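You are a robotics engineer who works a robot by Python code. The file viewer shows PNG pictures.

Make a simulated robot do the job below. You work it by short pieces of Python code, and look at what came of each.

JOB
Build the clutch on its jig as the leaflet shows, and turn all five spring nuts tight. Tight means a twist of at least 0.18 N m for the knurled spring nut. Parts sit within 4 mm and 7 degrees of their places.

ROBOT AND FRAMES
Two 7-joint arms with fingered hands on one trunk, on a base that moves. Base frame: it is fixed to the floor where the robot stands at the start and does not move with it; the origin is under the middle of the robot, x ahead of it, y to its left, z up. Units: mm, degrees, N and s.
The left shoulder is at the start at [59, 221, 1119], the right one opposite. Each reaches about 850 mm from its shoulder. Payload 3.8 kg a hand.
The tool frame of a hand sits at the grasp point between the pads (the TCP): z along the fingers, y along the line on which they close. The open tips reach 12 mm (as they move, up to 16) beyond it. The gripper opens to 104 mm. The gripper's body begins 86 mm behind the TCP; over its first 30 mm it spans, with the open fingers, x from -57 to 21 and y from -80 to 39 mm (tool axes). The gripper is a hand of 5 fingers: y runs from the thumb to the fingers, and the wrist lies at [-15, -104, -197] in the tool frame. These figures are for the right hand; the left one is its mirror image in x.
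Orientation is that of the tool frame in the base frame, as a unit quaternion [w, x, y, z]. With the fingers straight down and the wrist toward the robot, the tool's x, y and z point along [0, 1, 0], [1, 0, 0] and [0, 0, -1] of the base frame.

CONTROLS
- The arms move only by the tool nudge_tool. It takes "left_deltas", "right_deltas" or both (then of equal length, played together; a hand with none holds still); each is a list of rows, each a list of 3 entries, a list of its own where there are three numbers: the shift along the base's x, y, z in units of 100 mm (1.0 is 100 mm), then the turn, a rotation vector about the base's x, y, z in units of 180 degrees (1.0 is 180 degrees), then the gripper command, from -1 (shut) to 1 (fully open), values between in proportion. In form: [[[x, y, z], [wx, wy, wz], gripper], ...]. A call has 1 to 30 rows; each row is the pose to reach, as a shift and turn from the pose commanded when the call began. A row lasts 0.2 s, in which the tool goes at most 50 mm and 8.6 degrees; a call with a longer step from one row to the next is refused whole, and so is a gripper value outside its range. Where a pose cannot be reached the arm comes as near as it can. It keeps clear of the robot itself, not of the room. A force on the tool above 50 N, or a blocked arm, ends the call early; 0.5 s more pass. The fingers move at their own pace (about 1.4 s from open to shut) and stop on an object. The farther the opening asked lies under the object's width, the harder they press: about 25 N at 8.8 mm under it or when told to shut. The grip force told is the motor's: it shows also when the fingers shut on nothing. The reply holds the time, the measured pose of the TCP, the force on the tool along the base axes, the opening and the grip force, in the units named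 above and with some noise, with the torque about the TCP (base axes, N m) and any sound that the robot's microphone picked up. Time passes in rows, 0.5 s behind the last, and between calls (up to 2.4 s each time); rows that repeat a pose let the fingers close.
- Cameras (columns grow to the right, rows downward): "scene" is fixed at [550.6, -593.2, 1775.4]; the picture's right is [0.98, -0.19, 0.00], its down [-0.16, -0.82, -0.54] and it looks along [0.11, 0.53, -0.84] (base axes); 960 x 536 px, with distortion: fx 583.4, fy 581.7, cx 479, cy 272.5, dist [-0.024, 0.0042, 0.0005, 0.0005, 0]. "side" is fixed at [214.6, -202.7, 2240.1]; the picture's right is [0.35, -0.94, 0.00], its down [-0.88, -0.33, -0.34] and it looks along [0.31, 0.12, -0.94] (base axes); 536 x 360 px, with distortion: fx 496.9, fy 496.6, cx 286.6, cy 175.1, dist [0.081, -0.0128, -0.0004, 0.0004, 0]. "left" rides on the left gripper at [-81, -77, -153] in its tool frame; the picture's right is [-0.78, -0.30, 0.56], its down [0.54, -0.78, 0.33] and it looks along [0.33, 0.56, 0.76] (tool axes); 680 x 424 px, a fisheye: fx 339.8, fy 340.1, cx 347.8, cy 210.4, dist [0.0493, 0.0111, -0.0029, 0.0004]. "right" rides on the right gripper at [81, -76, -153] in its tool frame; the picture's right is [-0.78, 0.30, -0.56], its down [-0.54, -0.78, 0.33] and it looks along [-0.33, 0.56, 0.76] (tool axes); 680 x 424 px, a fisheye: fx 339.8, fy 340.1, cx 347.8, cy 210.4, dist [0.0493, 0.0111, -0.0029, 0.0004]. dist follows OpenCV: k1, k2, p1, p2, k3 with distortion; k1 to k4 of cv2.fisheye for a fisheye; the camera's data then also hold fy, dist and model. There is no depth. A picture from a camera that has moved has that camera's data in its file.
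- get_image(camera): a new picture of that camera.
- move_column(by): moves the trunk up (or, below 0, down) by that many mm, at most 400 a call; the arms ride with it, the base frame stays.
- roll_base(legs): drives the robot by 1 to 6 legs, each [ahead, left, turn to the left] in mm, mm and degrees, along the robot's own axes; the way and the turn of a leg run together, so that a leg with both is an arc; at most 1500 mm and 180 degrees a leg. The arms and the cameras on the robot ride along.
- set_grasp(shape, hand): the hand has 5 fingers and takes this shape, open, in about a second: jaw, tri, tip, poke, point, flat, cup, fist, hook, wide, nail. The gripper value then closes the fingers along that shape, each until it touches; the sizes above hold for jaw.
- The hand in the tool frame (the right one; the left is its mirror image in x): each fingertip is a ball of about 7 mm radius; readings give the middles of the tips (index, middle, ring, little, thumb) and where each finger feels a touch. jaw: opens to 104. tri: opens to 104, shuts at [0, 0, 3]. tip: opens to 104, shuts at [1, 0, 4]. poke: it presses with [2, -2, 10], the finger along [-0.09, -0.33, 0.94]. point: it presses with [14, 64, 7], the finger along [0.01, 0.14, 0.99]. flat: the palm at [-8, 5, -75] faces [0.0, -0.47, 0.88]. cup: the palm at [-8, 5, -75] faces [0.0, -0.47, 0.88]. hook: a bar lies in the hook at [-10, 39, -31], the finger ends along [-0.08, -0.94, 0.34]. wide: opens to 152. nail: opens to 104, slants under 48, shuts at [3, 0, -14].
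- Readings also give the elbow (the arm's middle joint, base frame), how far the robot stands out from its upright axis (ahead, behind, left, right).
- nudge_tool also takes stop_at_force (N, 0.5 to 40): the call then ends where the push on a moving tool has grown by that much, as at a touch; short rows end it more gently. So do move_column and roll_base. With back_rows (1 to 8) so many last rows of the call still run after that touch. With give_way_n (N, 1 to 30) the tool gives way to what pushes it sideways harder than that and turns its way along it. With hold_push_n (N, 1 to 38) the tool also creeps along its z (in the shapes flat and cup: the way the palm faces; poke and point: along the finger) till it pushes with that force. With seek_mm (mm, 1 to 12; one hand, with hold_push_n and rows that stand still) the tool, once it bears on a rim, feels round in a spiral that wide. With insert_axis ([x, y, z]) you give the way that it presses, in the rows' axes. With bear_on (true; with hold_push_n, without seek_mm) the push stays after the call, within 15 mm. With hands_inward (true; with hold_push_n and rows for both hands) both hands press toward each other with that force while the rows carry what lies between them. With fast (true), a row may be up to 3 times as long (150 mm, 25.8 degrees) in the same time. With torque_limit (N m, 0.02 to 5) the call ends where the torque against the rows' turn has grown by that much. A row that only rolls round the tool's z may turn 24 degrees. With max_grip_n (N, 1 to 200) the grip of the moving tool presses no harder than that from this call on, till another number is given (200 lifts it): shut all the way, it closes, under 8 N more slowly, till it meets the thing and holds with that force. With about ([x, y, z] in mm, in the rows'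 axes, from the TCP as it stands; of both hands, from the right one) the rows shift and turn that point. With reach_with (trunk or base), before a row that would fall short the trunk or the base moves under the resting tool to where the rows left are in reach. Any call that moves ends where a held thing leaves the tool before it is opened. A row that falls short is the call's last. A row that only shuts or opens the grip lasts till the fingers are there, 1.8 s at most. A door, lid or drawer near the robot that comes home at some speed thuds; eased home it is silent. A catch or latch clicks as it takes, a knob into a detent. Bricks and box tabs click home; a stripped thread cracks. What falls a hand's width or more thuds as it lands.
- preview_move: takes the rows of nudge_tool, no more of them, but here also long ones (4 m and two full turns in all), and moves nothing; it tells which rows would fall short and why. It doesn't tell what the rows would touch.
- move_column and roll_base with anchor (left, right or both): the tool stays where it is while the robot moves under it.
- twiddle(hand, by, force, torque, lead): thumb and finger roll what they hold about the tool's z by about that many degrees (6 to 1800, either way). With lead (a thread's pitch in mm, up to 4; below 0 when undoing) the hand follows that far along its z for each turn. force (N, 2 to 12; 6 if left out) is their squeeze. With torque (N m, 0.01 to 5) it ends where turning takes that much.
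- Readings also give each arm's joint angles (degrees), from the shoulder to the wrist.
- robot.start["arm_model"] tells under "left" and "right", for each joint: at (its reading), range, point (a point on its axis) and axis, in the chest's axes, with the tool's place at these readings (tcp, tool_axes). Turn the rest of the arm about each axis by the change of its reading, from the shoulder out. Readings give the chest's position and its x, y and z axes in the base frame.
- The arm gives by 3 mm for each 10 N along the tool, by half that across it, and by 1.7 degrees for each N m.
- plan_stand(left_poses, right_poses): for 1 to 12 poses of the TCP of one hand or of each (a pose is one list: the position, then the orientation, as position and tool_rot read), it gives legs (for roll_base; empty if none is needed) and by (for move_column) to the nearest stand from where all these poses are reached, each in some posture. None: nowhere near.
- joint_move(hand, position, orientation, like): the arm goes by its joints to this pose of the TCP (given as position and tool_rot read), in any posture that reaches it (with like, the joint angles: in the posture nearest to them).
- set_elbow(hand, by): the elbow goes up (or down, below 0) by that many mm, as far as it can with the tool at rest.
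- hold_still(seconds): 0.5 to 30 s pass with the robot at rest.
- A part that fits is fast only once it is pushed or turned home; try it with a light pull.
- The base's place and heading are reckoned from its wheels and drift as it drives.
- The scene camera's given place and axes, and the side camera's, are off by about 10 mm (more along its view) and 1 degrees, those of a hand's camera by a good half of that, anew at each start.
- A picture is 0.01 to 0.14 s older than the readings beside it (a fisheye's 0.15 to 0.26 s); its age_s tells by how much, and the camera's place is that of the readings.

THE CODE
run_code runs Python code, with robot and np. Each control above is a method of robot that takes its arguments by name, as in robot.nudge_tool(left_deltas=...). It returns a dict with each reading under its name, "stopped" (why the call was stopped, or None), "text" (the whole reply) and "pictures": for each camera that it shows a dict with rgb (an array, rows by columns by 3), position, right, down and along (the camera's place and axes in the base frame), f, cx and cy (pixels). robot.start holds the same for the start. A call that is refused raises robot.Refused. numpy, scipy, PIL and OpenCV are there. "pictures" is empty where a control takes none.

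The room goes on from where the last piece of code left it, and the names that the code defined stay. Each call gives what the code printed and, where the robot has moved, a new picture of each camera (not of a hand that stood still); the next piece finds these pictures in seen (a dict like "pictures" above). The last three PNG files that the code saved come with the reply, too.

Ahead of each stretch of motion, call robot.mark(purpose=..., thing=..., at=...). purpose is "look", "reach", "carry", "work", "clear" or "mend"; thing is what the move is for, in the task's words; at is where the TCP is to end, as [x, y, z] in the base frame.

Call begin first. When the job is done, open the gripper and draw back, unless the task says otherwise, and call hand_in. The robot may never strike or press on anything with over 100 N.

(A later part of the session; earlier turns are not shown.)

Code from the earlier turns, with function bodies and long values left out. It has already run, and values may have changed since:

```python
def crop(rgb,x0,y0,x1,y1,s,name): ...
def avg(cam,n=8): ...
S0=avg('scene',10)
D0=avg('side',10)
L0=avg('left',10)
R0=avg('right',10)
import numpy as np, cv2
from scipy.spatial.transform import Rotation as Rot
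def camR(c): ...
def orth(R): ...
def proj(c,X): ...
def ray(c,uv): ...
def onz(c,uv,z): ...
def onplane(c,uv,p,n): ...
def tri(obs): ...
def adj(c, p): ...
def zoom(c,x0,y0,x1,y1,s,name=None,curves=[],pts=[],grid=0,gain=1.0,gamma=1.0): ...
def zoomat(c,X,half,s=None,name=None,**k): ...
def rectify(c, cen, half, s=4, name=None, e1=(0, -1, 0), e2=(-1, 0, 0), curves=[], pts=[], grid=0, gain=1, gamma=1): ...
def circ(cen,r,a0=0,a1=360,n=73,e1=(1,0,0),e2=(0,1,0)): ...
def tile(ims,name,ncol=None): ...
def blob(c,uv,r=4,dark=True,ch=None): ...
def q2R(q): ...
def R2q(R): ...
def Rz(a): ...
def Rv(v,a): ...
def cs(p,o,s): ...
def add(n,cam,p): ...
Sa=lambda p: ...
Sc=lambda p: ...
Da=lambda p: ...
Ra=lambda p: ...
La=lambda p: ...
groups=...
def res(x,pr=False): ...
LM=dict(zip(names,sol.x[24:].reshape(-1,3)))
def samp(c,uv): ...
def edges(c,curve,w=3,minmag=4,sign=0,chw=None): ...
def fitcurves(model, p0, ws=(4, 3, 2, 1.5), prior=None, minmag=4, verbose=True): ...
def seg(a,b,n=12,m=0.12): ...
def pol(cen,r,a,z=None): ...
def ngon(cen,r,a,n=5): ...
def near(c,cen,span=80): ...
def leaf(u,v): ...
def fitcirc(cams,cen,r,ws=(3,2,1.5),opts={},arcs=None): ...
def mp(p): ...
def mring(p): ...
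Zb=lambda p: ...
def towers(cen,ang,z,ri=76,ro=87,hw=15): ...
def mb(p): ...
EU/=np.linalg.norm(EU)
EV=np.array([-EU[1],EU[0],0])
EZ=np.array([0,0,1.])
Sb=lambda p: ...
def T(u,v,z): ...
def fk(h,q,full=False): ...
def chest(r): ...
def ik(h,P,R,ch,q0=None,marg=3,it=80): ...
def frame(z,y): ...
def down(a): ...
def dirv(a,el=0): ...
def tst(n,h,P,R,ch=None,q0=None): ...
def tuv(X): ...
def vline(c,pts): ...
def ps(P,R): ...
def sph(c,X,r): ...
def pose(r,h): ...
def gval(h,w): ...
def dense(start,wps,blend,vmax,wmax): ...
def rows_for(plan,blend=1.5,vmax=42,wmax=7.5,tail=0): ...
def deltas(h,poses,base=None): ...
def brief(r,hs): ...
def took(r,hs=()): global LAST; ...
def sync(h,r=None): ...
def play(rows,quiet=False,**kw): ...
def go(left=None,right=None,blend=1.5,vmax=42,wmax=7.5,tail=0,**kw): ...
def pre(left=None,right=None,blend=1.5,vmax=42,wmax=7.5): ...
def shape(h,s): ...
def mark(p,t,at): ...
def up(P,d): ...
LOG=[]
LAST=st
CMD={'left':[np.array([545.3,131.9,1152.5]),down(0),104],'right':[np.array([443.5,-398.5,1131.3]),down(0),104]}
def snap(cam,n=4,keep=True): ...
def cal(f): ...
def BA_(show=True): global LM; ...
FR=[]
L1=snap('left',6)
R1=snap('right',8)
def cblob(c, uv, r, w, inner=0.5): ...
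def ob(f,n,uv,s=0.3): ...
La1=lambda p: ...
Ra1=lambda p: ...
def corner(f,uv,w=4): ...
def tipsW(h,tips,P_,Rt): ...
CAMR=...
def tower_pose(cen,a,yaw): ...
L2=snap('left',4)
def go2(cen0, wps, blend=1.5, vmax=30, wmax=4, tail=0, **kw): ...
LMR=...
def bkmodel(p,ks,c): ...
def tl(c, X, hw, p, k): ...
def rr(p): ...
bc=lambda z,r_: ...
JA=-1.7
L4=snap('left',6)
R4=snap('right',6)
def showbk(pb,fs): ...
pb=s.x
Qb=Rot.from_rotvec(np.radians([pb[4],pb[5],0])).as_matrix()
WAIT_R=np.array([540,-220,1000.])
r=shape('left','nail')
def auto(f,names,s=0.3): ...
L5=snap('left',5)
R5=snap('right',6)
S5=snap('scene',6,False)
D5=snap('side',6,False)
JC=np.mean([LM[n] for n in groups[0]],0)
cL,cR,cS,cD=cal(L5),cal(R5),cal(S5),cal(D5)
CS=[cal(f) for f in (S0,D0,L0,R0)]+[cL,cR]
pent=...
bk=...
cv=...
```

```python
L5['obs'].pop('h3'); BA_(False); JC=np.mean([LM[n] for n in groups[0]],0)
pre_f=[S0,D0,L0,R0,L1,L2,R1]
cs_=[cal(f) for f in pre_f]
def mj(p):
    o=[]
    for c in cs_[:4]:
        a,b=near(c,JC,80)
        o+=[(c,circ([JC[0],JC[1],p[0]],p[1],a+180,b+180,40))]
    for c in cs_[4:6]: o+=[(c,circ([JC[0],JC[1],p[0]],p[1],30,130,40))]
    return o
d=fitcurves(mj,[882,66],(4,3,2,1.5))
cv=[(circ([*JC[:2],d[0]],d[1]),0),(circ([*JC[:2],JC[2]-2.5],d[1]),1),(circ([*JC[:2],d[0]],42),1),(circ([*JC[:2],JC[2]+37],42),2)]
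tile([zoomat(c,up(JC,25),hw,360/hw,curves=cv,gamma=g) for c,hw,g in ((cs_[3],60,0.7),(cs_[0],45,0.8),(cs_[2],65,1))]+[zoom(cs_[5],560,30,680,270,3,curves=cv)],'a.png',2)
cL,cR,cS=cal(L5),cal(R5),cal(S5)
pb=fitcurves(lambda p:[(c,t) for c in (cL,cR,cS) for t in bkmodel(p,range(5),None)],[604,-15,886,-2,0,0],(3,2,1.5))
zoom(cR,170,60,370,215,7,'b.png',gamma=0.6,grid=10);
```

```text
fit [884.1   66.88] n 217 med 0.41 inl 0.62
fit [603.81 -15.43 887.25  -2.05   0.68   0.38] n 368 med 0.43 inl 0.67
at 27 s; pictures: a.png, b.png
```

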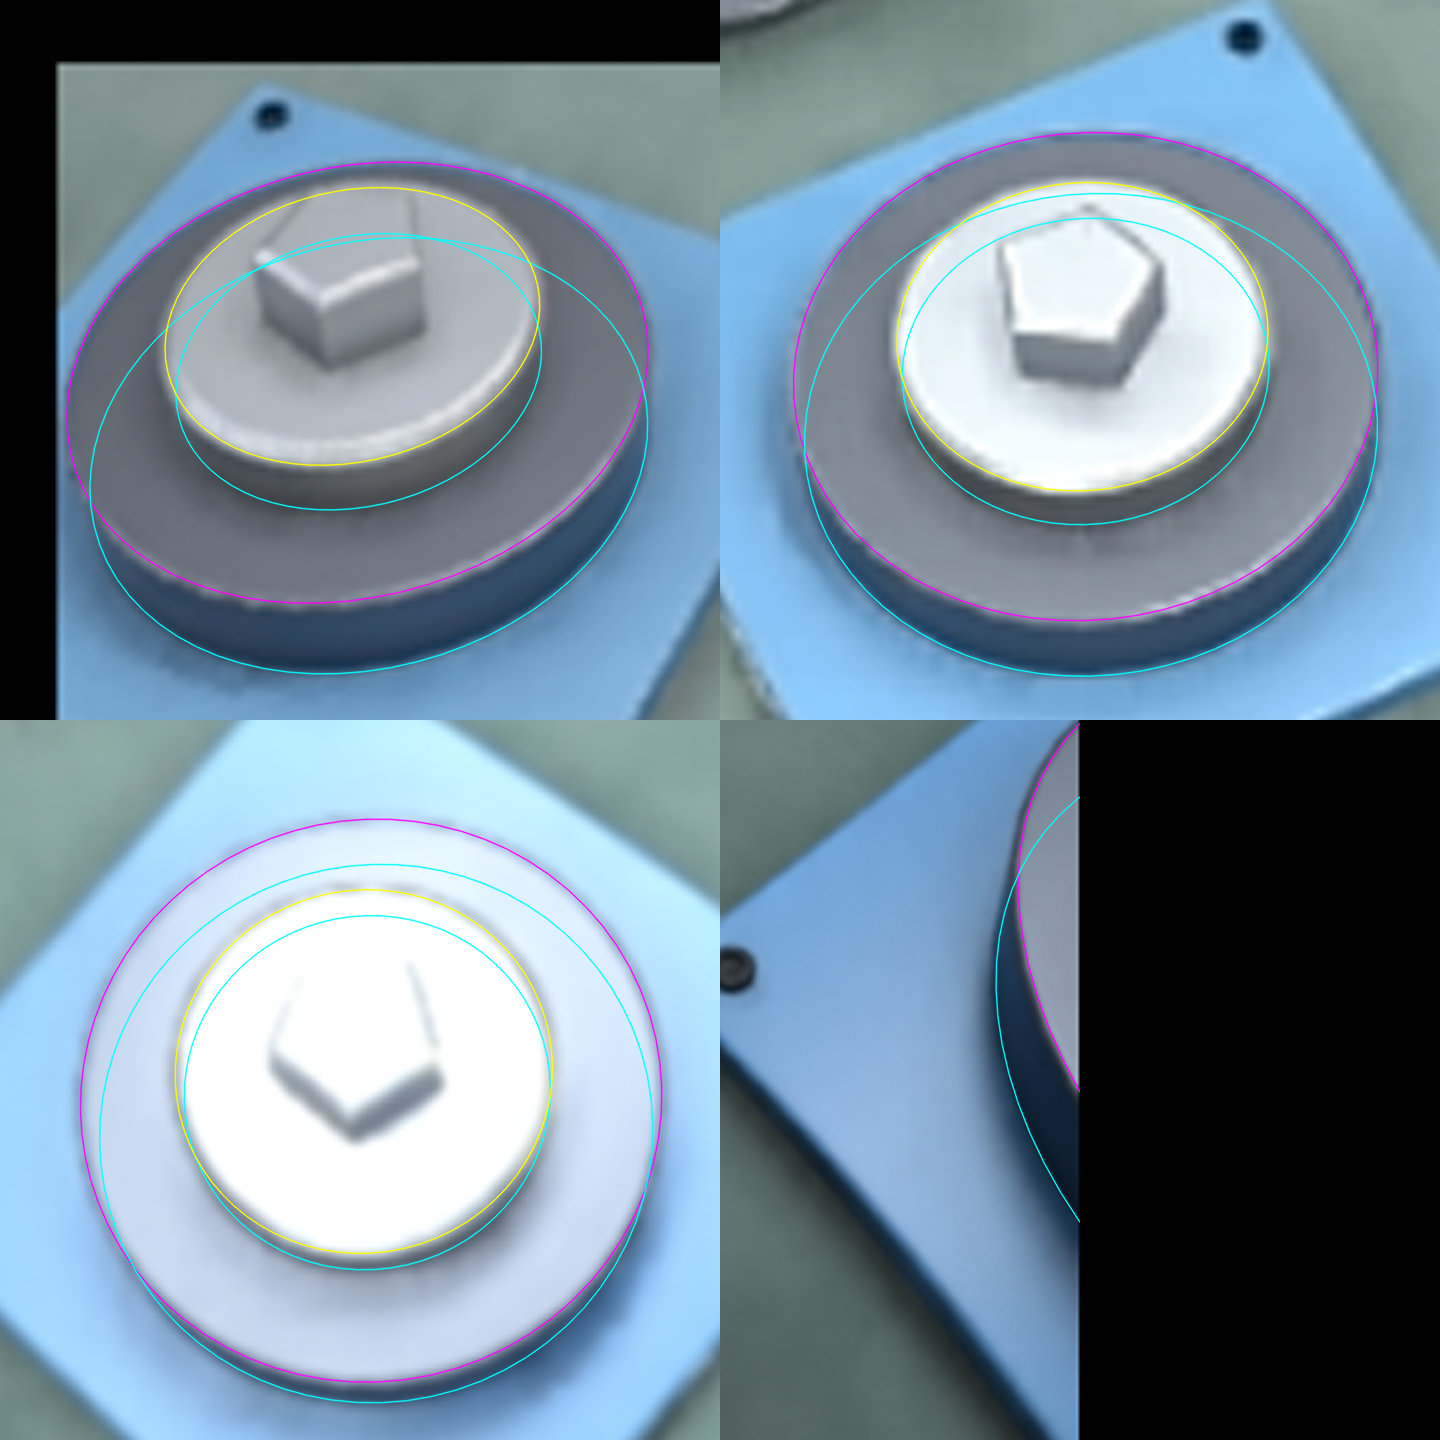

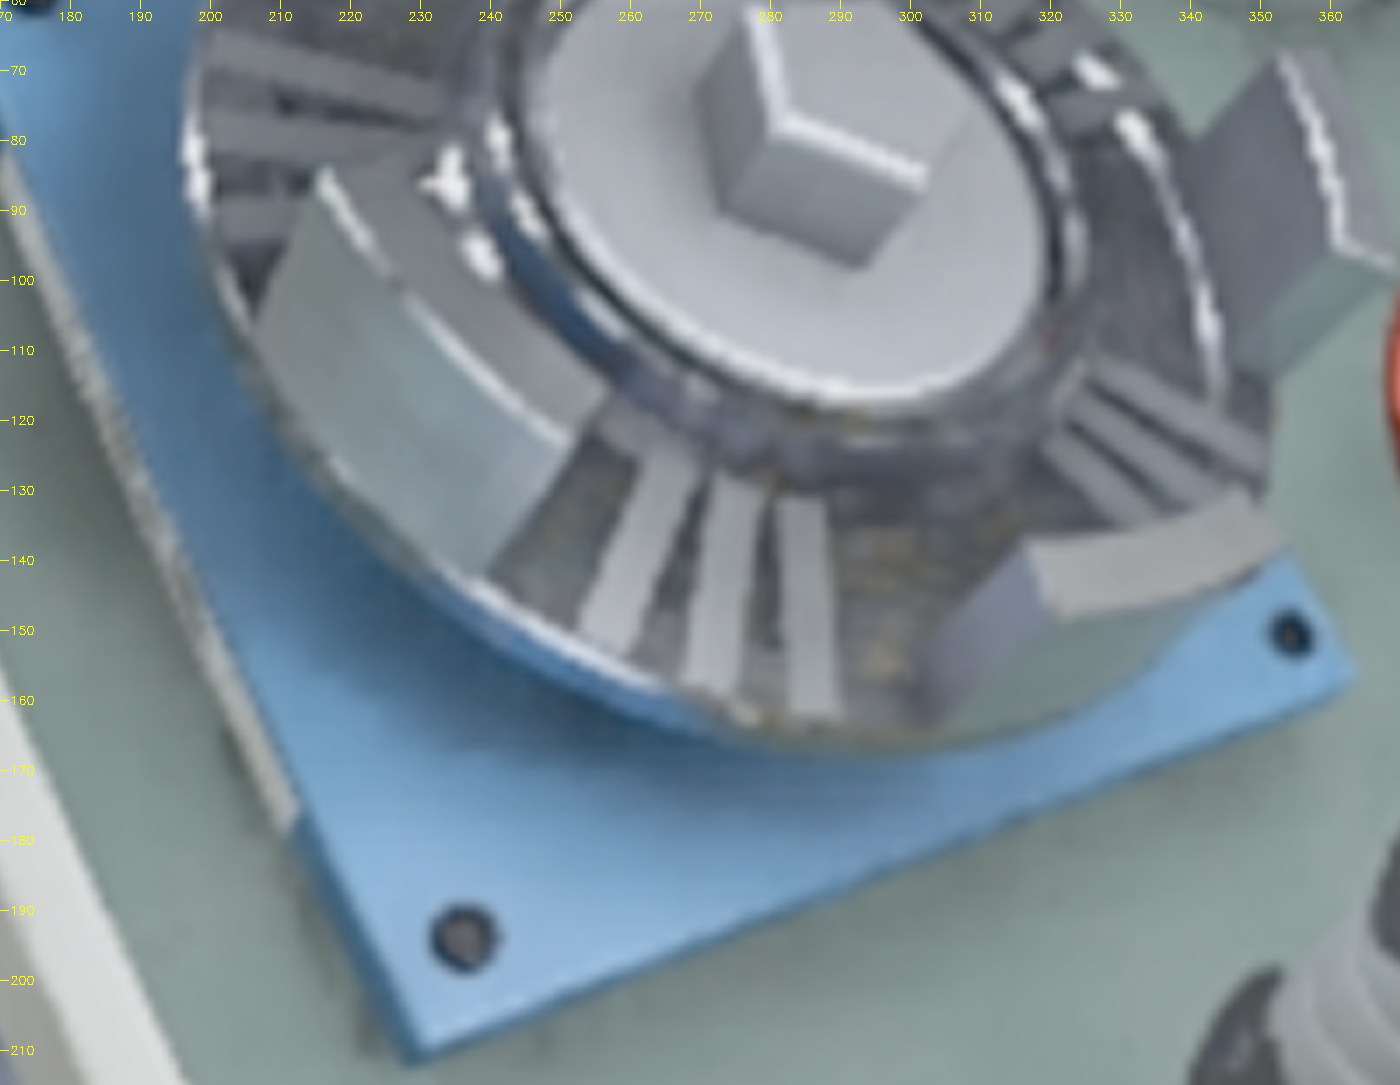

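```python
def mring(p,fs):
    o=[]
    for f in fs:
        c=cal(f); a,b=near(c,p[:3],75); g={'chw':[0,1,0]}
        o+=[(c,circ([p[0],p[1],p[2]],p[4],a+180,b+180,30),g),(c,circ([p[0],p[1],p[3]],p[4],a,b,30),g),(c,circ([p[0],p[1],p[2]],p[5],a,b,30),g),(c,circ([p[0],p[1],p[3]],p[5],a+180,b+180,30),g)]
    return o
ring=fitcurves(lambda p:mring(p,[S0,D5,L1,L2,R4,L0]),[720,293,856.5,851,74.5,52.5],(3,2,1.5))
cv=[(circ([*ring[:2],z],r_),i) for i,z in enumerate(ring[2:4]) for r_ in ring[4:6]]
tile([zoomat(cal(f),ring[:3],hw,360/hw,curves=cv,gamma=0.7) for f,hw in ((L1,75),(L2,80),(R4,55),(S0,38))],'a.png',2)
def resync(h,n=4):
    # commanded pose := mean of the last free-air readings at this pose
    rs=[l for l in LOG[-n:] if h+'_position' in l]; P=np.mean([l[h+'_position'] for l in rs],0); R=Rot.from_matrix([q2R(l[h+'_tool_rot']) for l in rs]).mean().as_matrix()
    CMD[h]=[P,R,CMD[h][2]]
for h,f in (('left',L5),('right',R5)):
    P_,Rt=pose(LAST,h); print(Rt.T@(f['position']-P_),np.degrees(Rot.from_matrix(Rt.T@camR(f)@CAMR[h].T).as_rotvec()))
for f in FR[4:]:
    if 'reading' in f:
        P_,Rt=f['reading']; print(f['name'],Rt.T@(f['position']-P_),np.degrees(Rot.from_matrix(Rt.T@camR(f)@CAMR[f['name']].T).as_rotvec()),f.get('d'))
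```

```text
fit [721.93 293.71 858.52 852.26  74.26  52.96] n 599 med 0.32 inl 0.74
[ -80.25  -76.02 -153.48] [ 0.2  -0.06 -0.18]
[  82.92  -76.44 -154.  ] [ 0.05 -0.02  0.16]
left [ -81.58  -75.57 -154.04] [ 0.07 -0.08 -0.28] [-0.07  0.22  0.7  -0.1   0.    0.04]
right [  80.84  -74.29 -152.51] [ 0.04 -0.13  0.27] [-0.07  0.19 -0.42 -0.09  0.03 -0.14]
left [ -80.95  -75.58 -153.7 ] [ 0.13  0.02 -0.32] [ 0.17  0.02 -0.21  0.05  0.03  0.01]
right [  81.04  -75.13 -153.38] [-0.01 -0.07  0.26] [-0.27  0.07 -0.07 -0.04 -0.1   0.04]
left [ -80.51  -75.27 -154.65] [ 0.06 -0.12 -0.08] [ 0.08  0.62 -0.67  0.01 -0.04  0.01]
right [  80.72  -77.66 -153.37] [ 0.12 -0.04  0.23] [ 0.29 -1.57 -0.18  0.21  0.04  0.02]
left [ -80.63  -76.05 -153.19] [ 0.1  -0.15 -0.26] [-0.42 -0.97 -0.41  0.02  0.    0.  ]
right [  79.78  -76.26 -153.22] [-0.12  0.01  0.  ] [-0.42  0.2  -0.02  0.25 -0.06  0.06]
left [ -80.25  -76.02 -153.48] [ 0.2  -0.06 -0.18] [-0.07 -0.25 -0.25  0.13  0.01 -0.  ]
right [  82.92  -76.44 -154.  ] [ 0.05 -0.02  0.16] [ 0.46  0.13  1.24 -0.1   0.05  0.09]
at 27 s; pictures: a.png
```

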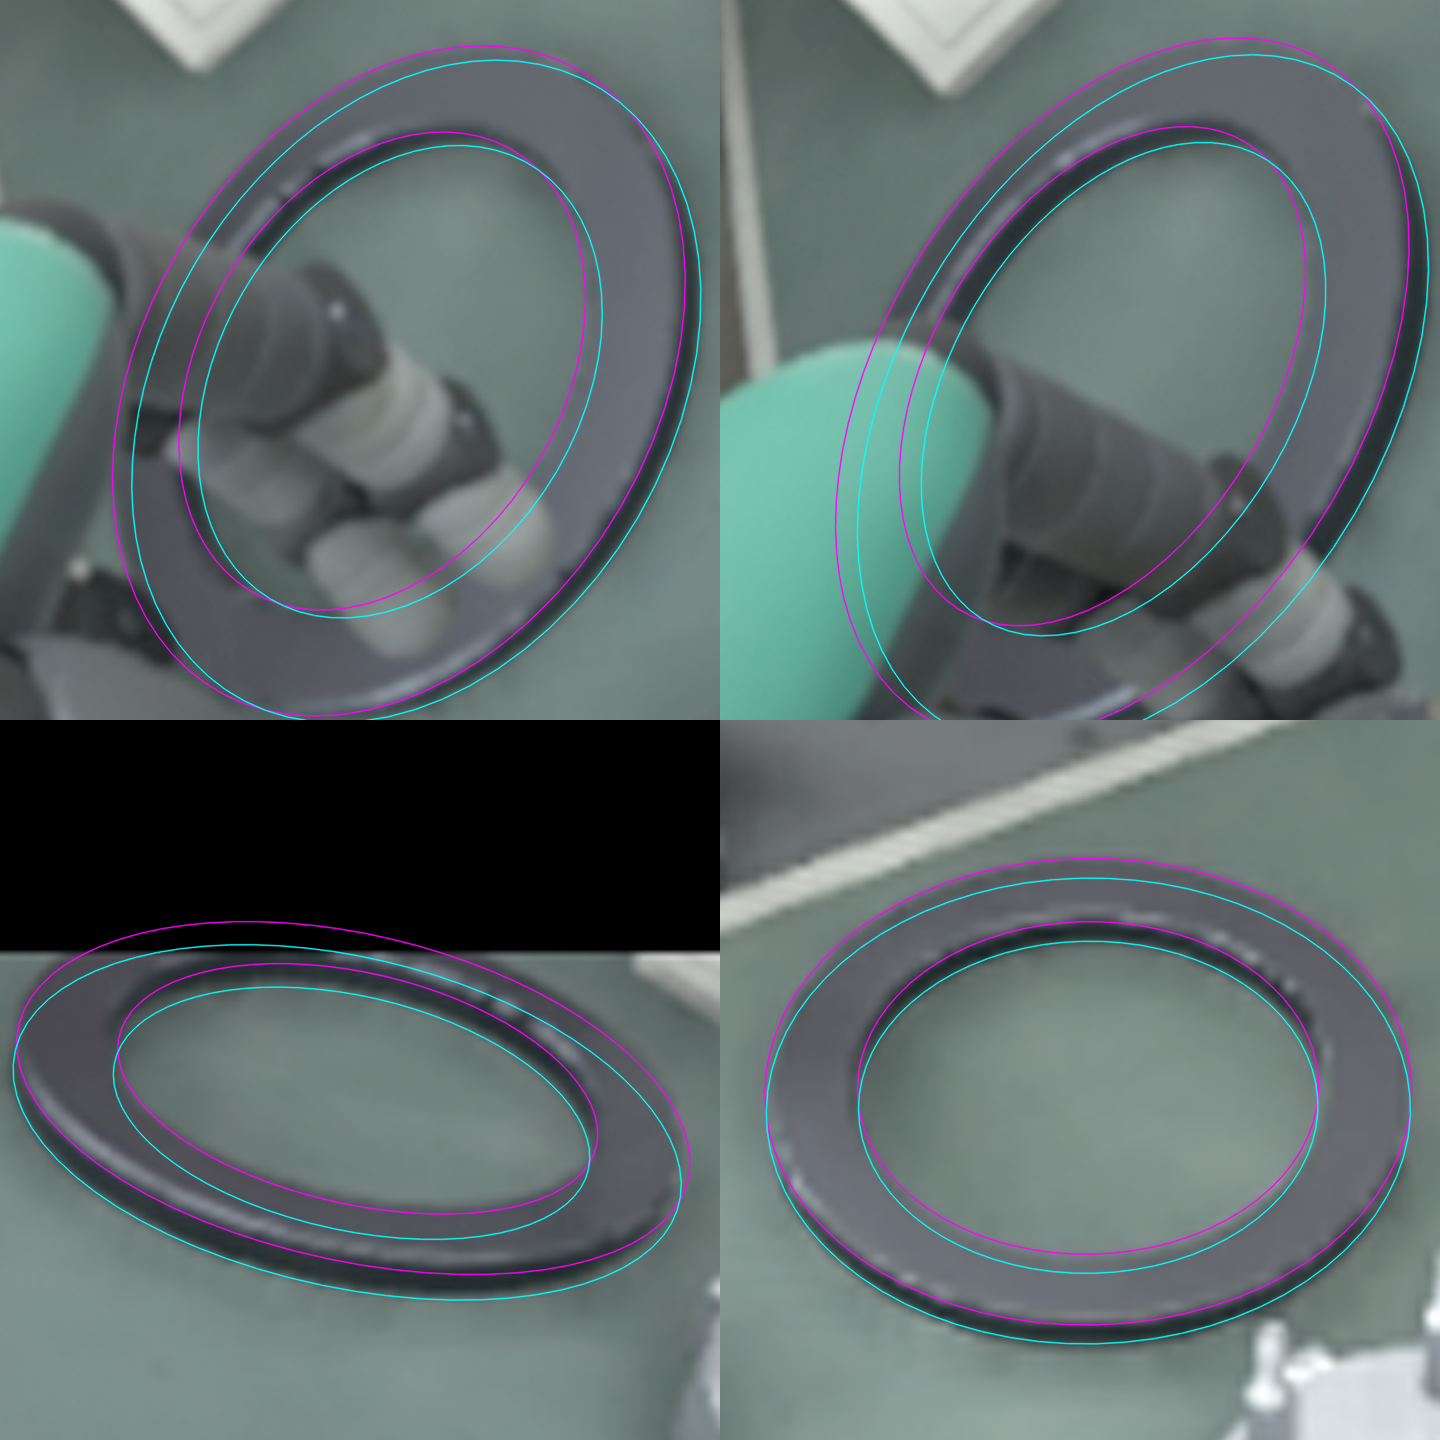

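```python
resync('left',2); resync('right',1); CMD['right'][0]=np.array([540.2,-222.3,1004.3])
RC=np.array([721.9,293.7,864.])
mark('reach','dark ring',RC)
shape('left','tri')
r=go(left=[([705,230,975],down(12),66),(up(RC,50),down(15),62),(up(RC,8),None,62,16)],tail=1)
r=go(left=[(up(RC,-8),None,None,2)],blend=0.1,stop_at_force=3)
print(r['left_fingertips'])
```

```text
t=31.3 stop=None
 left: P=[722.5 291.5 872.4] dP=[ 0.6 -2.2  0.4] dR=[-0.16 -0.02 -0.21] F=[-0.5, -0.4, 0.3] M=[0.02, 0.02, 0.03] w=61.7 gf=0.1 q=[90, 38, -80, 62, 56, -61, 44] el=[302, 381, 1078]
  left joints allow a turn about the tool's z of: [60.0, -50.0]
t=33.5 stop=stopped in row 9 (left hand): the force on the tool changed by as much as was asked; the commanded pose now lies on the row's line, as far along as the tool got
 left: P=[720.3 291.2 861.9] dP=[-1.6 -2.5  5.9] dR=[ 0.    0.   -0.21] F=[0.1, 0.1, 1.9] M=[0.02, -0.05, 0.0] w=61.9 gf=0.0 q=[89, 38, -80, 62, 56, -60, 45] el=[306, 377, 1072]
  left_touch: [None, [12.6, 37.5, 11.7], None, None, None]
  left joints allow a turn about the tool's z of: [60.0, -50.0]
  stopped in row 9 (left hand): the force on the tool changed by as much as was asked; the commanded pose now lies on the row's line, as far along as the tool got
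[[-9.0, 37.6, 4.4], [9.4, 37.9, 3.5], [24.6, -7.1, -55.0], [37.1, -7.5, -61.8], [0.0, -39.2, 3.3]]
at 34 s; pictures: scene, left, side
```

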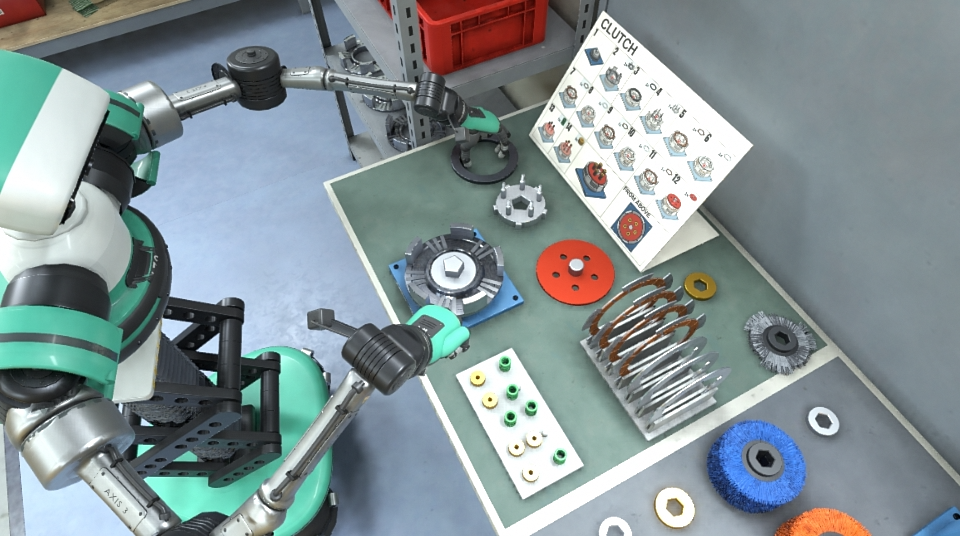

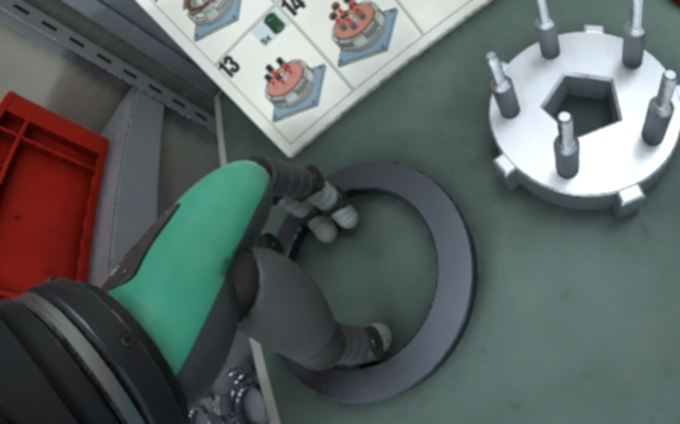

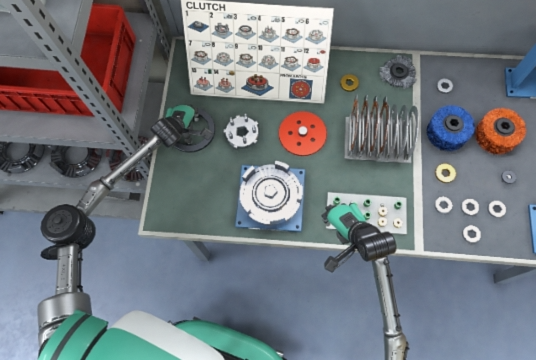

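```python
L6=snap('left',4)
P0=np.array([721.9,293.7,862.4])
mark('reach','dark ring',P0)
r=go(left=[(P0,down(15),74),(None,None,92)],blend=0.1,tail=3); print(r['left_fingertips'])
mark('carry','dark ring',[JC[0],JC[1],914])
r=go(left=[(up(P0,16),None,None,6)],blend=0.5,tail=2); print(r['left_fingertips'])
```

```text
t=35.4 stop=None
 left: P=[721.6 293.6 863.5] dP=[-0.3 -0.1  1.1] dR=[ 0.11 -0.23  0.44] F=[-0.7, -0.8, 2.0] M=[0.02, -0.09, 0.03] w=90.5 gf=0.1 q=[89, 38, -80, 62, 55, -60, 45] el=[305, 381, 1073]
  left_mean force: [-2.49, -0.74, 1.76]
  left_touch: [[-5.6, 55.7, 8.5], [7.8, 55.9, 3.6], None, None, [-3.5, -53.6, 3.5]]
  right_mean force: [-0.06, -0.08, 0.16]
  left joints allow a turn about the tool's z of: [60.0, -50.0]
[[-9.3, 49.9, 5.6], [8.6, 47.6, 3.2], [24.6, -7.1, -55.0], [37.1, -7.5, -61.8], [0.1, -45.1, 5.2]]
t=37.1 stop=None
 left: P=[721.4 293.8 878.6] dP=[-0.5  0.1  0.2] dR=[-0.09  0.07  0.44] F=[-0.5, 0.8, 0.6] M=[0.02, -0.03, 0.0] w=93.6 gf=0.0 q=[90, 39, -79, 62, 56, -62, 44] el=[301, 382, 1078]
  left_mean force: [0.38, 0.11, -0.07]
  right_mean force: [-0.01, 0.31, 0.12]
  left joints allow a turn about the tool's z of: [60.0, -60.0]
[[-9.3, 52.7, 3.9], [8.6, 53.5, 4.0], [24.6, -7.1, -55.0], [37.1, -7.5, -61.8], [0.7, -54.7, 2.1]]
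at 37 s; pictures: scene, left, side
```

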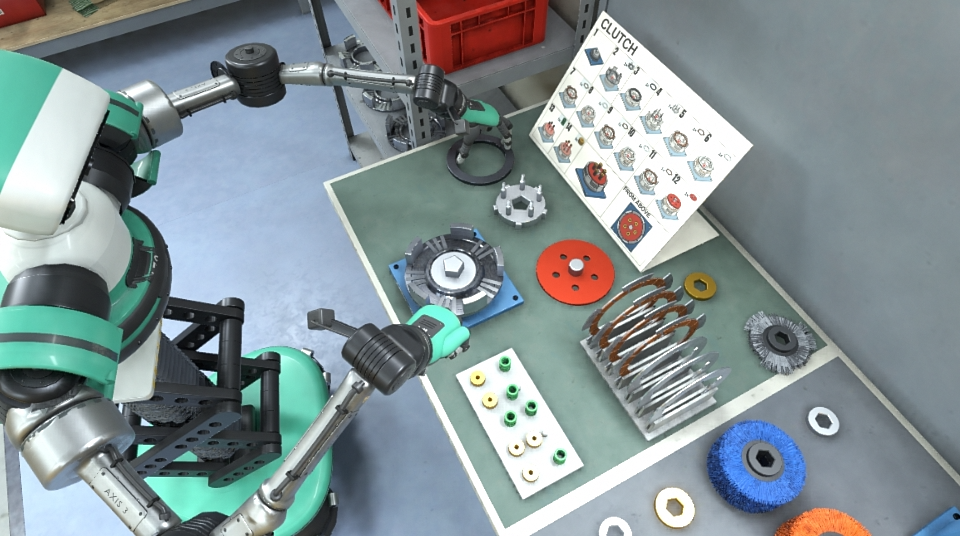

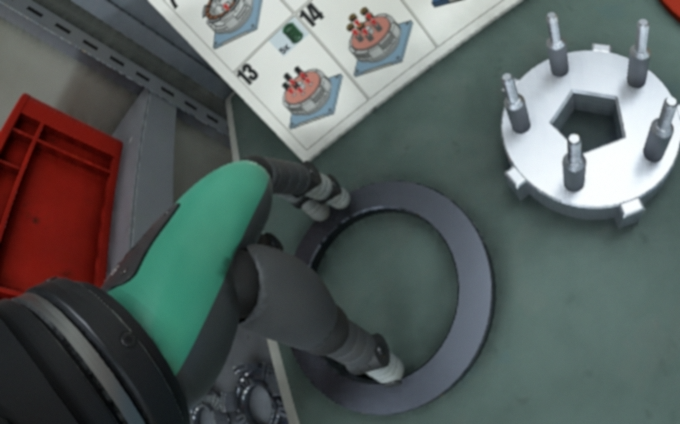

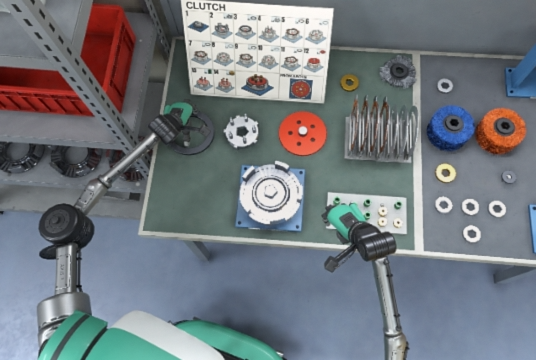

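```python
L7=snap('left',4); S7=snap('scene',5,False)
for f in (L6,L7):
    auto(f,['l_bl','ic_spr']); c=cal(f)
    p=fitcurves(lambda p:[(c,seg(*ngon([p[0],p[1],LM['hubc'][2]],p[2],p[3])[k:k+2],10,0.2)) for k in range(5)],[*LM['hubc'][:2],20.2,0.5],(4,3,2,1.5))
    ob(f,'hubc',proj(c,[p[0],p[1],LM['hubc'][2]])[0],0.3)
EXTRA=[lambda C,X: np.array([(X('mat_nl')[2]-850.2)/0.7])]
BA_(); JC=np.mean([LM[n] for n in groups[0]],0); print(LM['hubc'],LM['mat_nl'])
ring=fitcurves(lambda p:mring(p,[L7,S7]),[713,291,858,850.5,74.3,53],(6,4,3,2,1.5),prior=[20,20,.3,.3,.1,.1])
cv=[(circ([*ring[:2],z],r_),i) for i,z in enumerate(ring[2:4]) for r_ in ring[4:6]]
tile([zoomat(cal(f),ring[:3],hw,360/hw,curves=cv,gamma=0.7) for f,hw in ((L7,125),(S7,40))],'a.png',2)
def T(u,v,z): return np.array([JC[0],JC[1],0])+u*EU+v*EV+z*EZ
RN=T(-10,228,862); print(RN)
G0=pol([*ring[:2],862],63.6,185)
pre(left=[(up(G0,30),down(5),31),(G0,),(pol([640,240,862],63.6,165),down(-15)),(pol(RN,63.6,92),down(-88)),(up(pol(RN,63.6,92),85),),(pol(up([*JC[:2],0],947),63.6,92),),(pol(up([*JC[:2],0],912),63.6,92),)])
pre(right=[(up(pol(RN,63.6,-96),120),down(84),31),(pol(RN,63.6,-96),),(up(pol(RN,63.6,-96),85),),(pol(up([*JC[:2],0],947),63.6,-96),),(pol(up([*JC[:2],0],912),63.6,-96),)]);
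tst('L new','left',pol(RN,63.6,92),down(-88),q0=LAST['left_joint angles']); tst('R new','right',pol(RN,63.6,-96),down(84),q0=LAST['right_joint angles']);
```

```text
l_bl [-0.7  0.1]; ic_spr [-0.1  0.1]; 
fit [766.75 143.31  20.46   0.57] n 47 med 0.11 inl 0.94
l_bl [-2.5 -1.2]; ic_spr [-1.  -0.3]; 
fit [767.6  143.24  20.6    0.83] n 50 med 0.1 inl 0.92
scene [-1.87  5.41 -4.36  0.59 -0.63  0.38] +- [2.47 2.62 2.39 0.12 0.12 0.11]
side [ 2.58  2.94 -7.88  0.34  0.16 -0.1 ] +- [4.26 4.62 2.8  0.18 0.17 0.11]
left [-0.06 -2.03 -5.64 -0.18  0.05  0.52] +- [1.37 1.46 1.52 0.12 0.12 0.12]
right [ 2.88 -1.33 14.3  -0.34 -0.1   0.26] +- [1.23 1.25 1.42 0.12 0.1  0.11]
frame devs [[-0.13 -0.25 -0.22  0.13 -0.01 -0.  ]
 [ 0.5   0.19  1.23 -0.12  0.06  0.09]
 [-0.01 -0.08 -0.18  0.    0.01 -0.04]
 [ 0.3   0.25  0.06 -0.02  0.05  0.03]]
jig [604.04 -14.3  859.57] +- [1.55 1.42 1.4 ]
[767.58 143.31 864.59] [385.92 291.66 850.35]
fit [713.85 292.8  857.21 847.34  73.37  55.04] n 191 med 0.17 inl 0.85
[529.82 201.52 862.  ]
27 rows: every row is in reach
left fingertips at the last pose, as now bent (base frame): [[596.0, -3.0, 907.0], [614.0, -3.0, 907.0], [627.0, 58.0, 966.0], [638.0, 59.0, 973.0], [600.0, 105.0, 910.0]]
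22 rows: every row is in reach
right fingertips at the last pose, as now bent (base frame): [[591.0, -51.0, 909.0], [609.0, -53.0, 909.0], [621.0, -86.0, 969.0], [632.0, -88.0, 975.0], [594.0, -103.0, 910.0]]
L new                  l [ 71.  58. -60.  83. 109. -80. -70.] 0.0 0.0 elbow [ 221.  456. 1048.] wrist [ 539.  370. 1059.]
R new                  r [ 79.   8. -70.  73.  81. -65. -27.] 0.0 0.0 elbow [ 337. -233. 1022.] wrist [ 527.   33. 1059.]
at 37 s; pictures: scene, side, a.png
```

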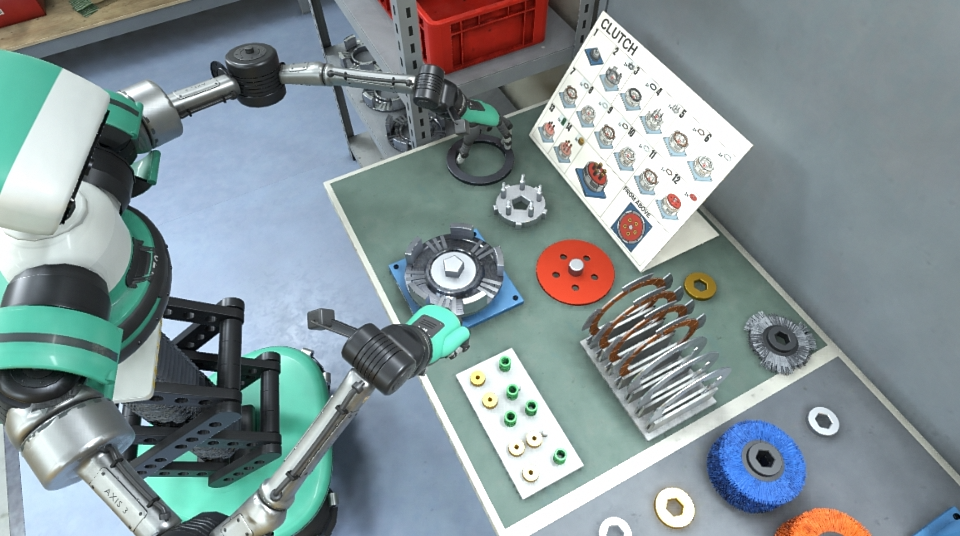

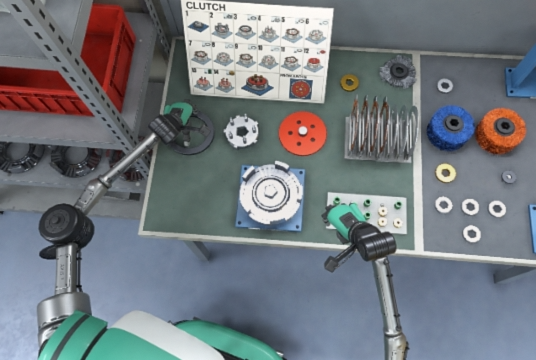

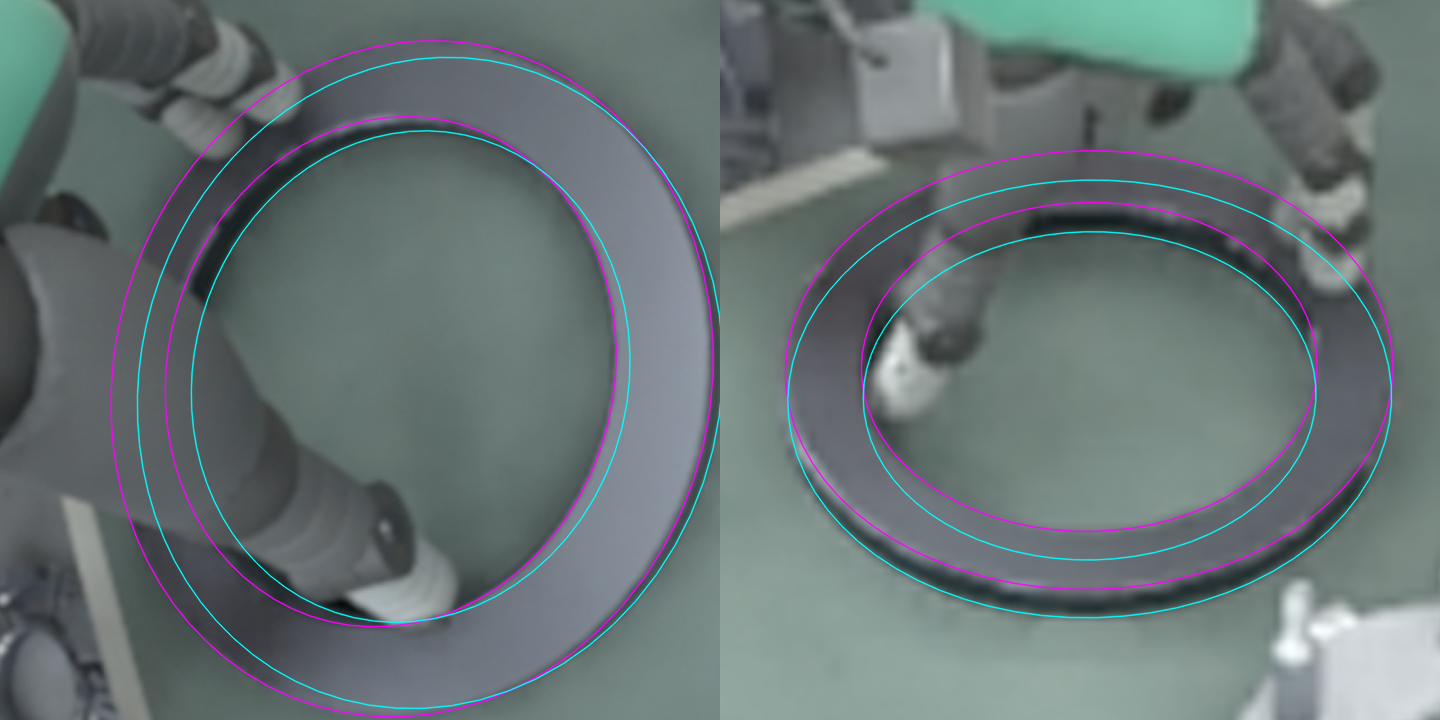

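```python
RC=np.array([713.8,292.8,862.]); G0=pol(RC,64,185)
mark('mend','dark ring',G0)
r=go(left=[(up(CMD['left'][0],8),None,None,10),(up(G0,35),down(5),None,20)],blend=0.7,quiet=True)
shape('left','nail')
r=go(left=[(up(G0,14),None,32)],blend=0.5,tail=2); print(r['left_fingertips'])
L8=snap('left',4,False); S8=snap('scene',6,False); R8=snap('right',4,False)
P_,Rt=pose(r,'left'); W=np.array(r['left_fingertips'])[[0,4]]@Rt.T+P_
tile([zoomat(cal(f),W.mean(0),hw,360/hw,curves=[(sph(cal(f),w,7),0) for w in W]+[(circ([*RC[:2],858],r_),1) for r_ in (54.3,73.7)],gamma=0.7) for f,hw in ((L8,70),(S8,35))],'a.png',2)
```

```text
t=41.6 stop=None
 left: P=[651.4 288.3 875.8] dP=[ 1.36  1.08 -0.2 ] dR=[-0.42  0.23  0.19] F=[0.1, 0.5, 0.5] M=[-0.02, 0.01, 0.01] w=29.6 gf=0.1 q=[86, 54, -78, 86, 58, -61, 43] el=[248, 443, 1078]
  left_mean force: [-0.35, 0.06, 0.18]
  right_mean force: [-0.23, 0.06, -0.05]
  left joints allow a turn about the tool's z of: [80.0, -100.0]
[[-2.4, 19.8, -14.8], [8.9, -4.5, -48.7], [25.3, -7.1, -55.9], [35.4, -7.9, -63.4], [-1.3, -22.0, -16.2]]
at 42 s; pictures: scene, left, side, a.png
```

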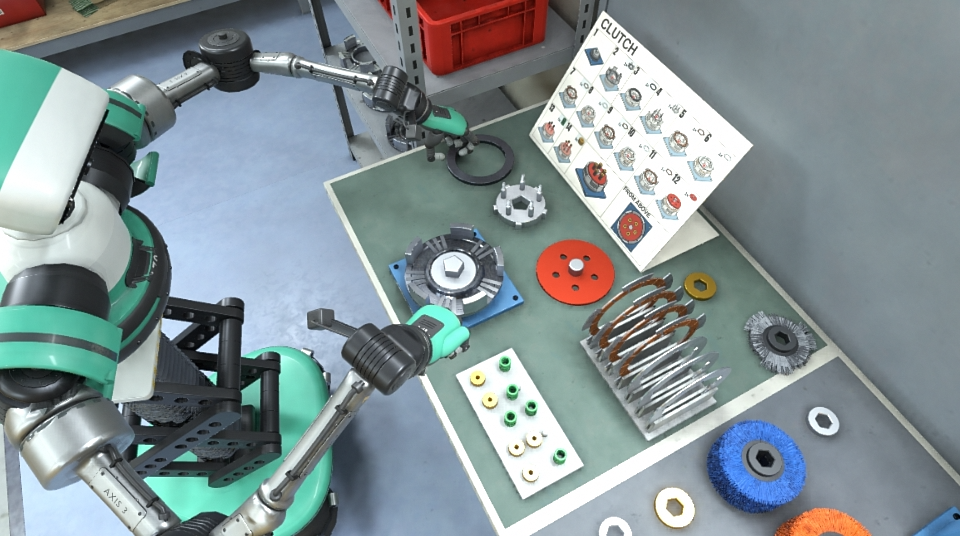

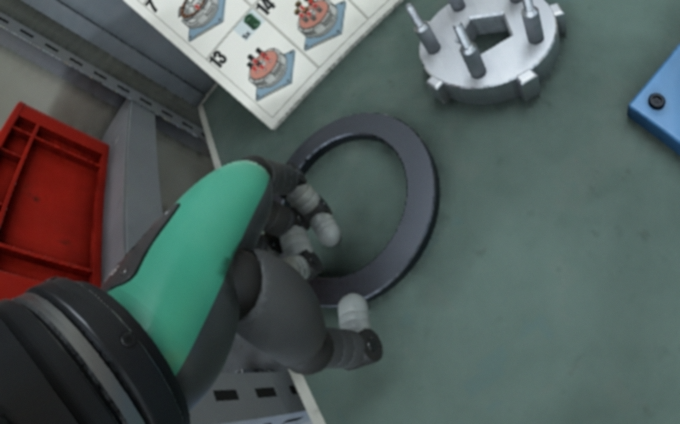

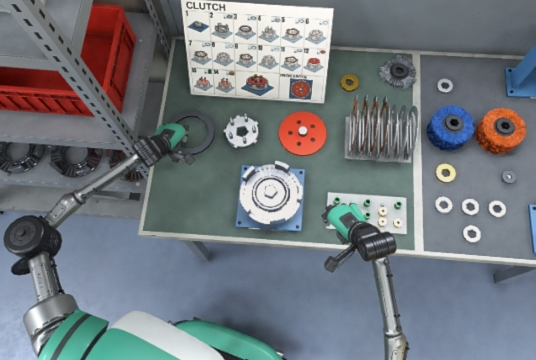

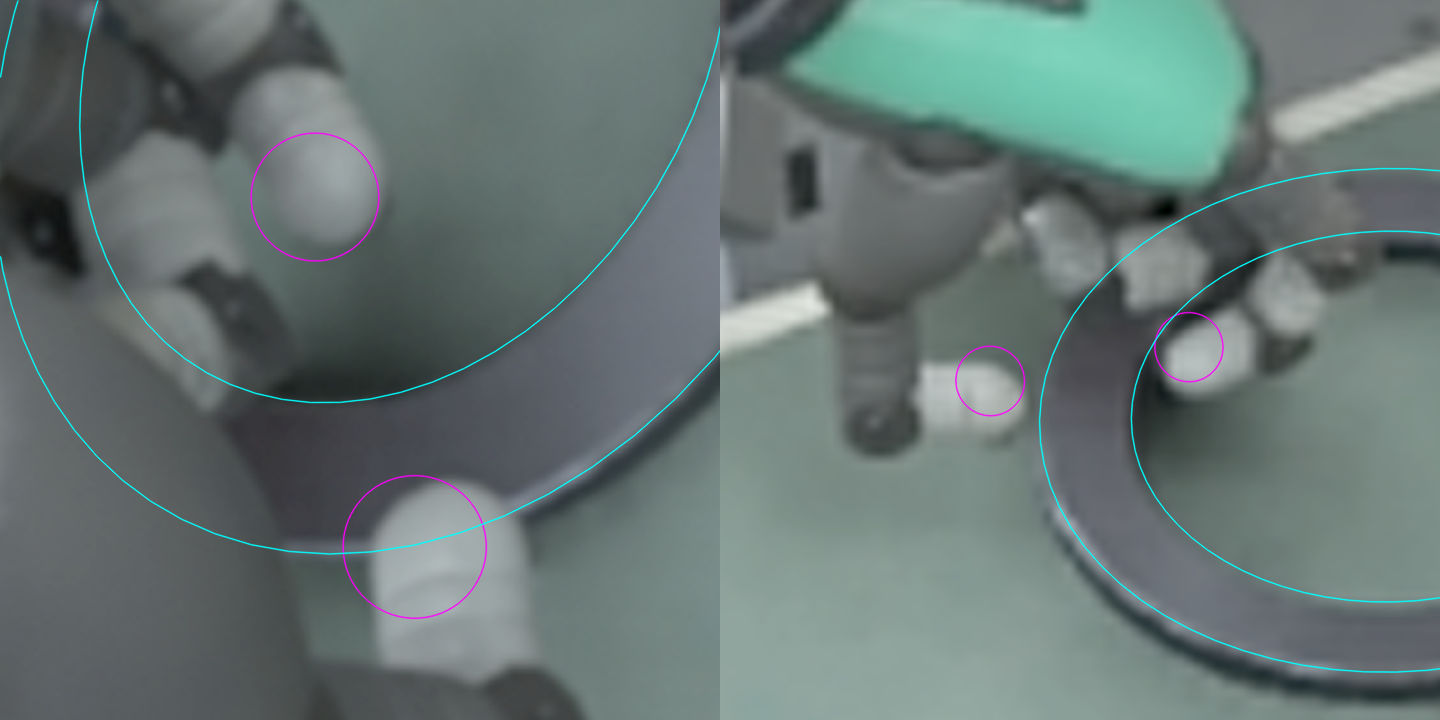

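```python
def rows_still(h,n,g=None): return {h:[(CMD[h][0].copy(),CMD[h][1],CMD[h][2] if g is None else g)]*n}
Gt=np.array([649.8,288.5,0.])
r=go(left=[(up(Gt,847),None,None,10)],blend=0.5,quiet=True)
r=go(left=[(up(Gt,836),None,None,2)],blend=0.1,stop_at_force=3); print(r['left_fingertips'])
r=play(rows_still('left',6,0),hold_push_n=3,max_grip_n=15); print(r['left_fingertips'])
```

```text
t=44.3 stop=stopped in row 5 (left hand): the force on the tool changed by as much as was asked; the commanded pose now lies on the row's line, as far along as the tool got
 left: P=[651.1 289.5 843.5] dP=[1.3 1.  7.5] dR=[-0.33  0.15  0.19] F=[-0.2, 0.1, 2.3] M=[0.02, -0.03, 0.0] w=32.1 gf=0.0 q=[83, 53, -79, 85, 56, -58, 44] el=[249, 437, 1066]
  left_touch: [[-5.4, 18.5, -7.3], None, None, None, None]
  left joints allow a turn about the tool's z of: [80.0, -100.0]
  stopped in row 5 (left hand): the force on the tool changed by as much as was asked; the commanded pose now lies on the row's line, as far along as the tool got
[[-2.3, 23.3, -14.5], [9.1, -4.2, -47.0], [25.0, -6.6, -54.9], [36.0, -7.8, -62.3], [-1.4, -24.2, -15.6]]
t=46.8 stop=None
 left: P=[649.8 289.8 842.8] dP=[-1.3  0.3 -0.7] dR=[-0.08 -0.08  0.08] F=[-0.9, -0.1, 3.0] M=[-0.01, -0.11, 0.04] w=13.8 gf=14.7 q=[83, 54, -79, 85, 56, -58, 44] el=[252, 439, 1068]
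  left_mean force: [-0.08, 0.4, 2.47]
  left_touch: [[-4.2, 10.0, -9.6], None, None, None, [-1.8, -10.1, -13.9]]
  right_mean force: [0.23, -0.18, 0.0]
  left joints allow a turn about the tool's z of: [80.0, -100.0]
[[-2.9, 13.1, -14.2], [8.7, -3.2, -58.0], [25.3, -5.8, -64.6], [37.0, -5.7, -70.2], [-1.4, -16.1, -15.6]]
at 47 s; pictures: scene, left, side
```

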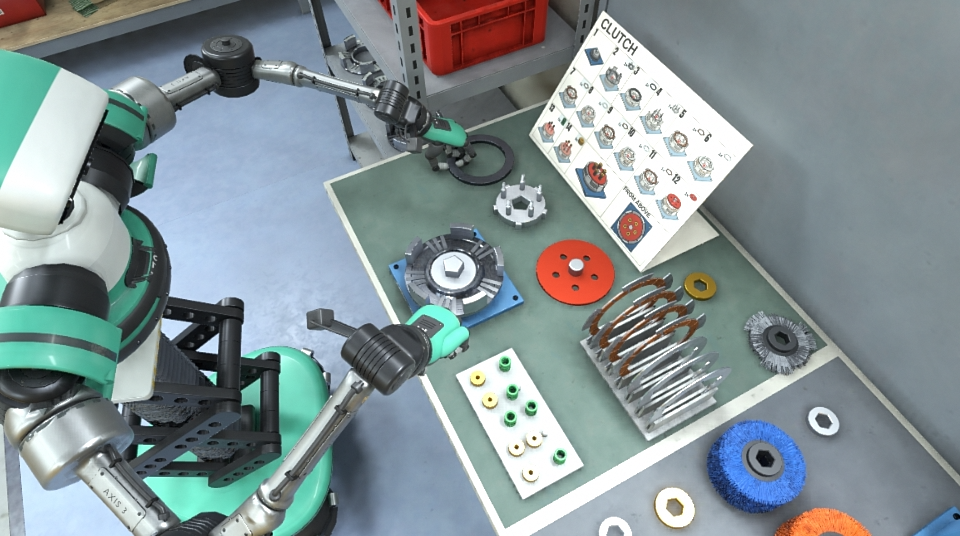

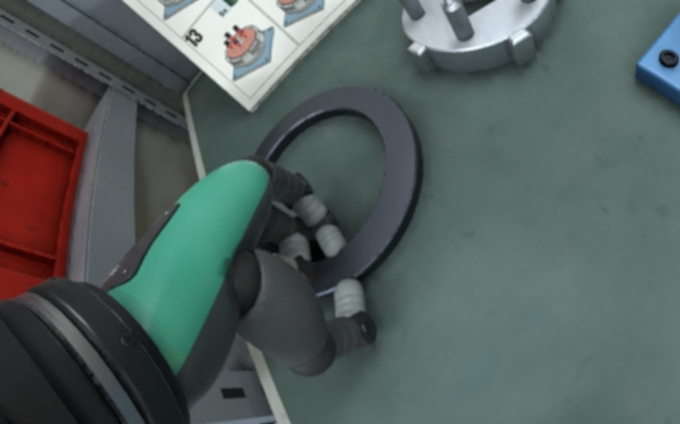

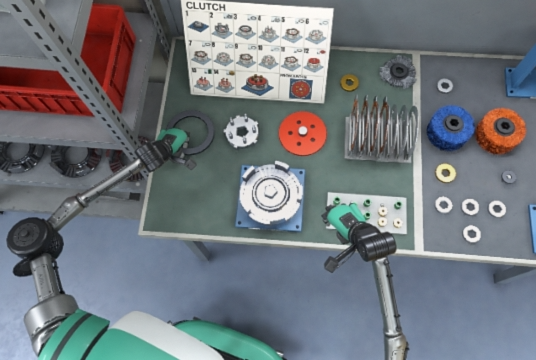

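```python
mark('carry','dark ring',pol(T(-30,200,848),64,92))
r=go(left=[(up(CMD['left'][0],7),None,0,2.5)],blend=0.5,tail=3,max_grip_n=200); print(r['left_fingertips'])
L8=snap('left',4,False); S8=snap('scene',6,False)
tile([zoomat(cal(f),RC,hw,360/hw,curves=[(circ([*RC[:2],857.5],r_),1) for r_ in (54.3,73.7)],gamma=0.7) for f,hw in ((L8,130),(S8,45))],'a.png',2)
```

```text
t=48.2 stop=None
 left: P=[649.9 290.2 848. ] dP=[ 0.1  0.4 -1.8] dR=[ 0.07  0.25 -0.  ] F=[-0.6, -0.6, -3.0] M=[-0.02, -0.01, 0.0] w=11.0 gf=25.2 q=[83, 54, -78, 85, 56, -58, 44] el=[249, 439, 1066]
  left_mean force: [-0.8, -0.12, -3.54]
  left_touch: [[-3.1, 8.0, -12.3], None, None, None, [-3.3, -10.0, -13.7]]
  right_mean force: [0.11, 0.08, 0.23]
  left joints allow a turn about the tool's z of: [80.0, -100.0]
[[-2.1, 12.5, -13.3], [9.8, -1.9, -58.5], [24.7, -5.5, -64.7], [37.0, -6.0, -70.9], [-3.0, -15.0, -16.2]]
at 48 s; pictures: scene, left, side, a.png
```

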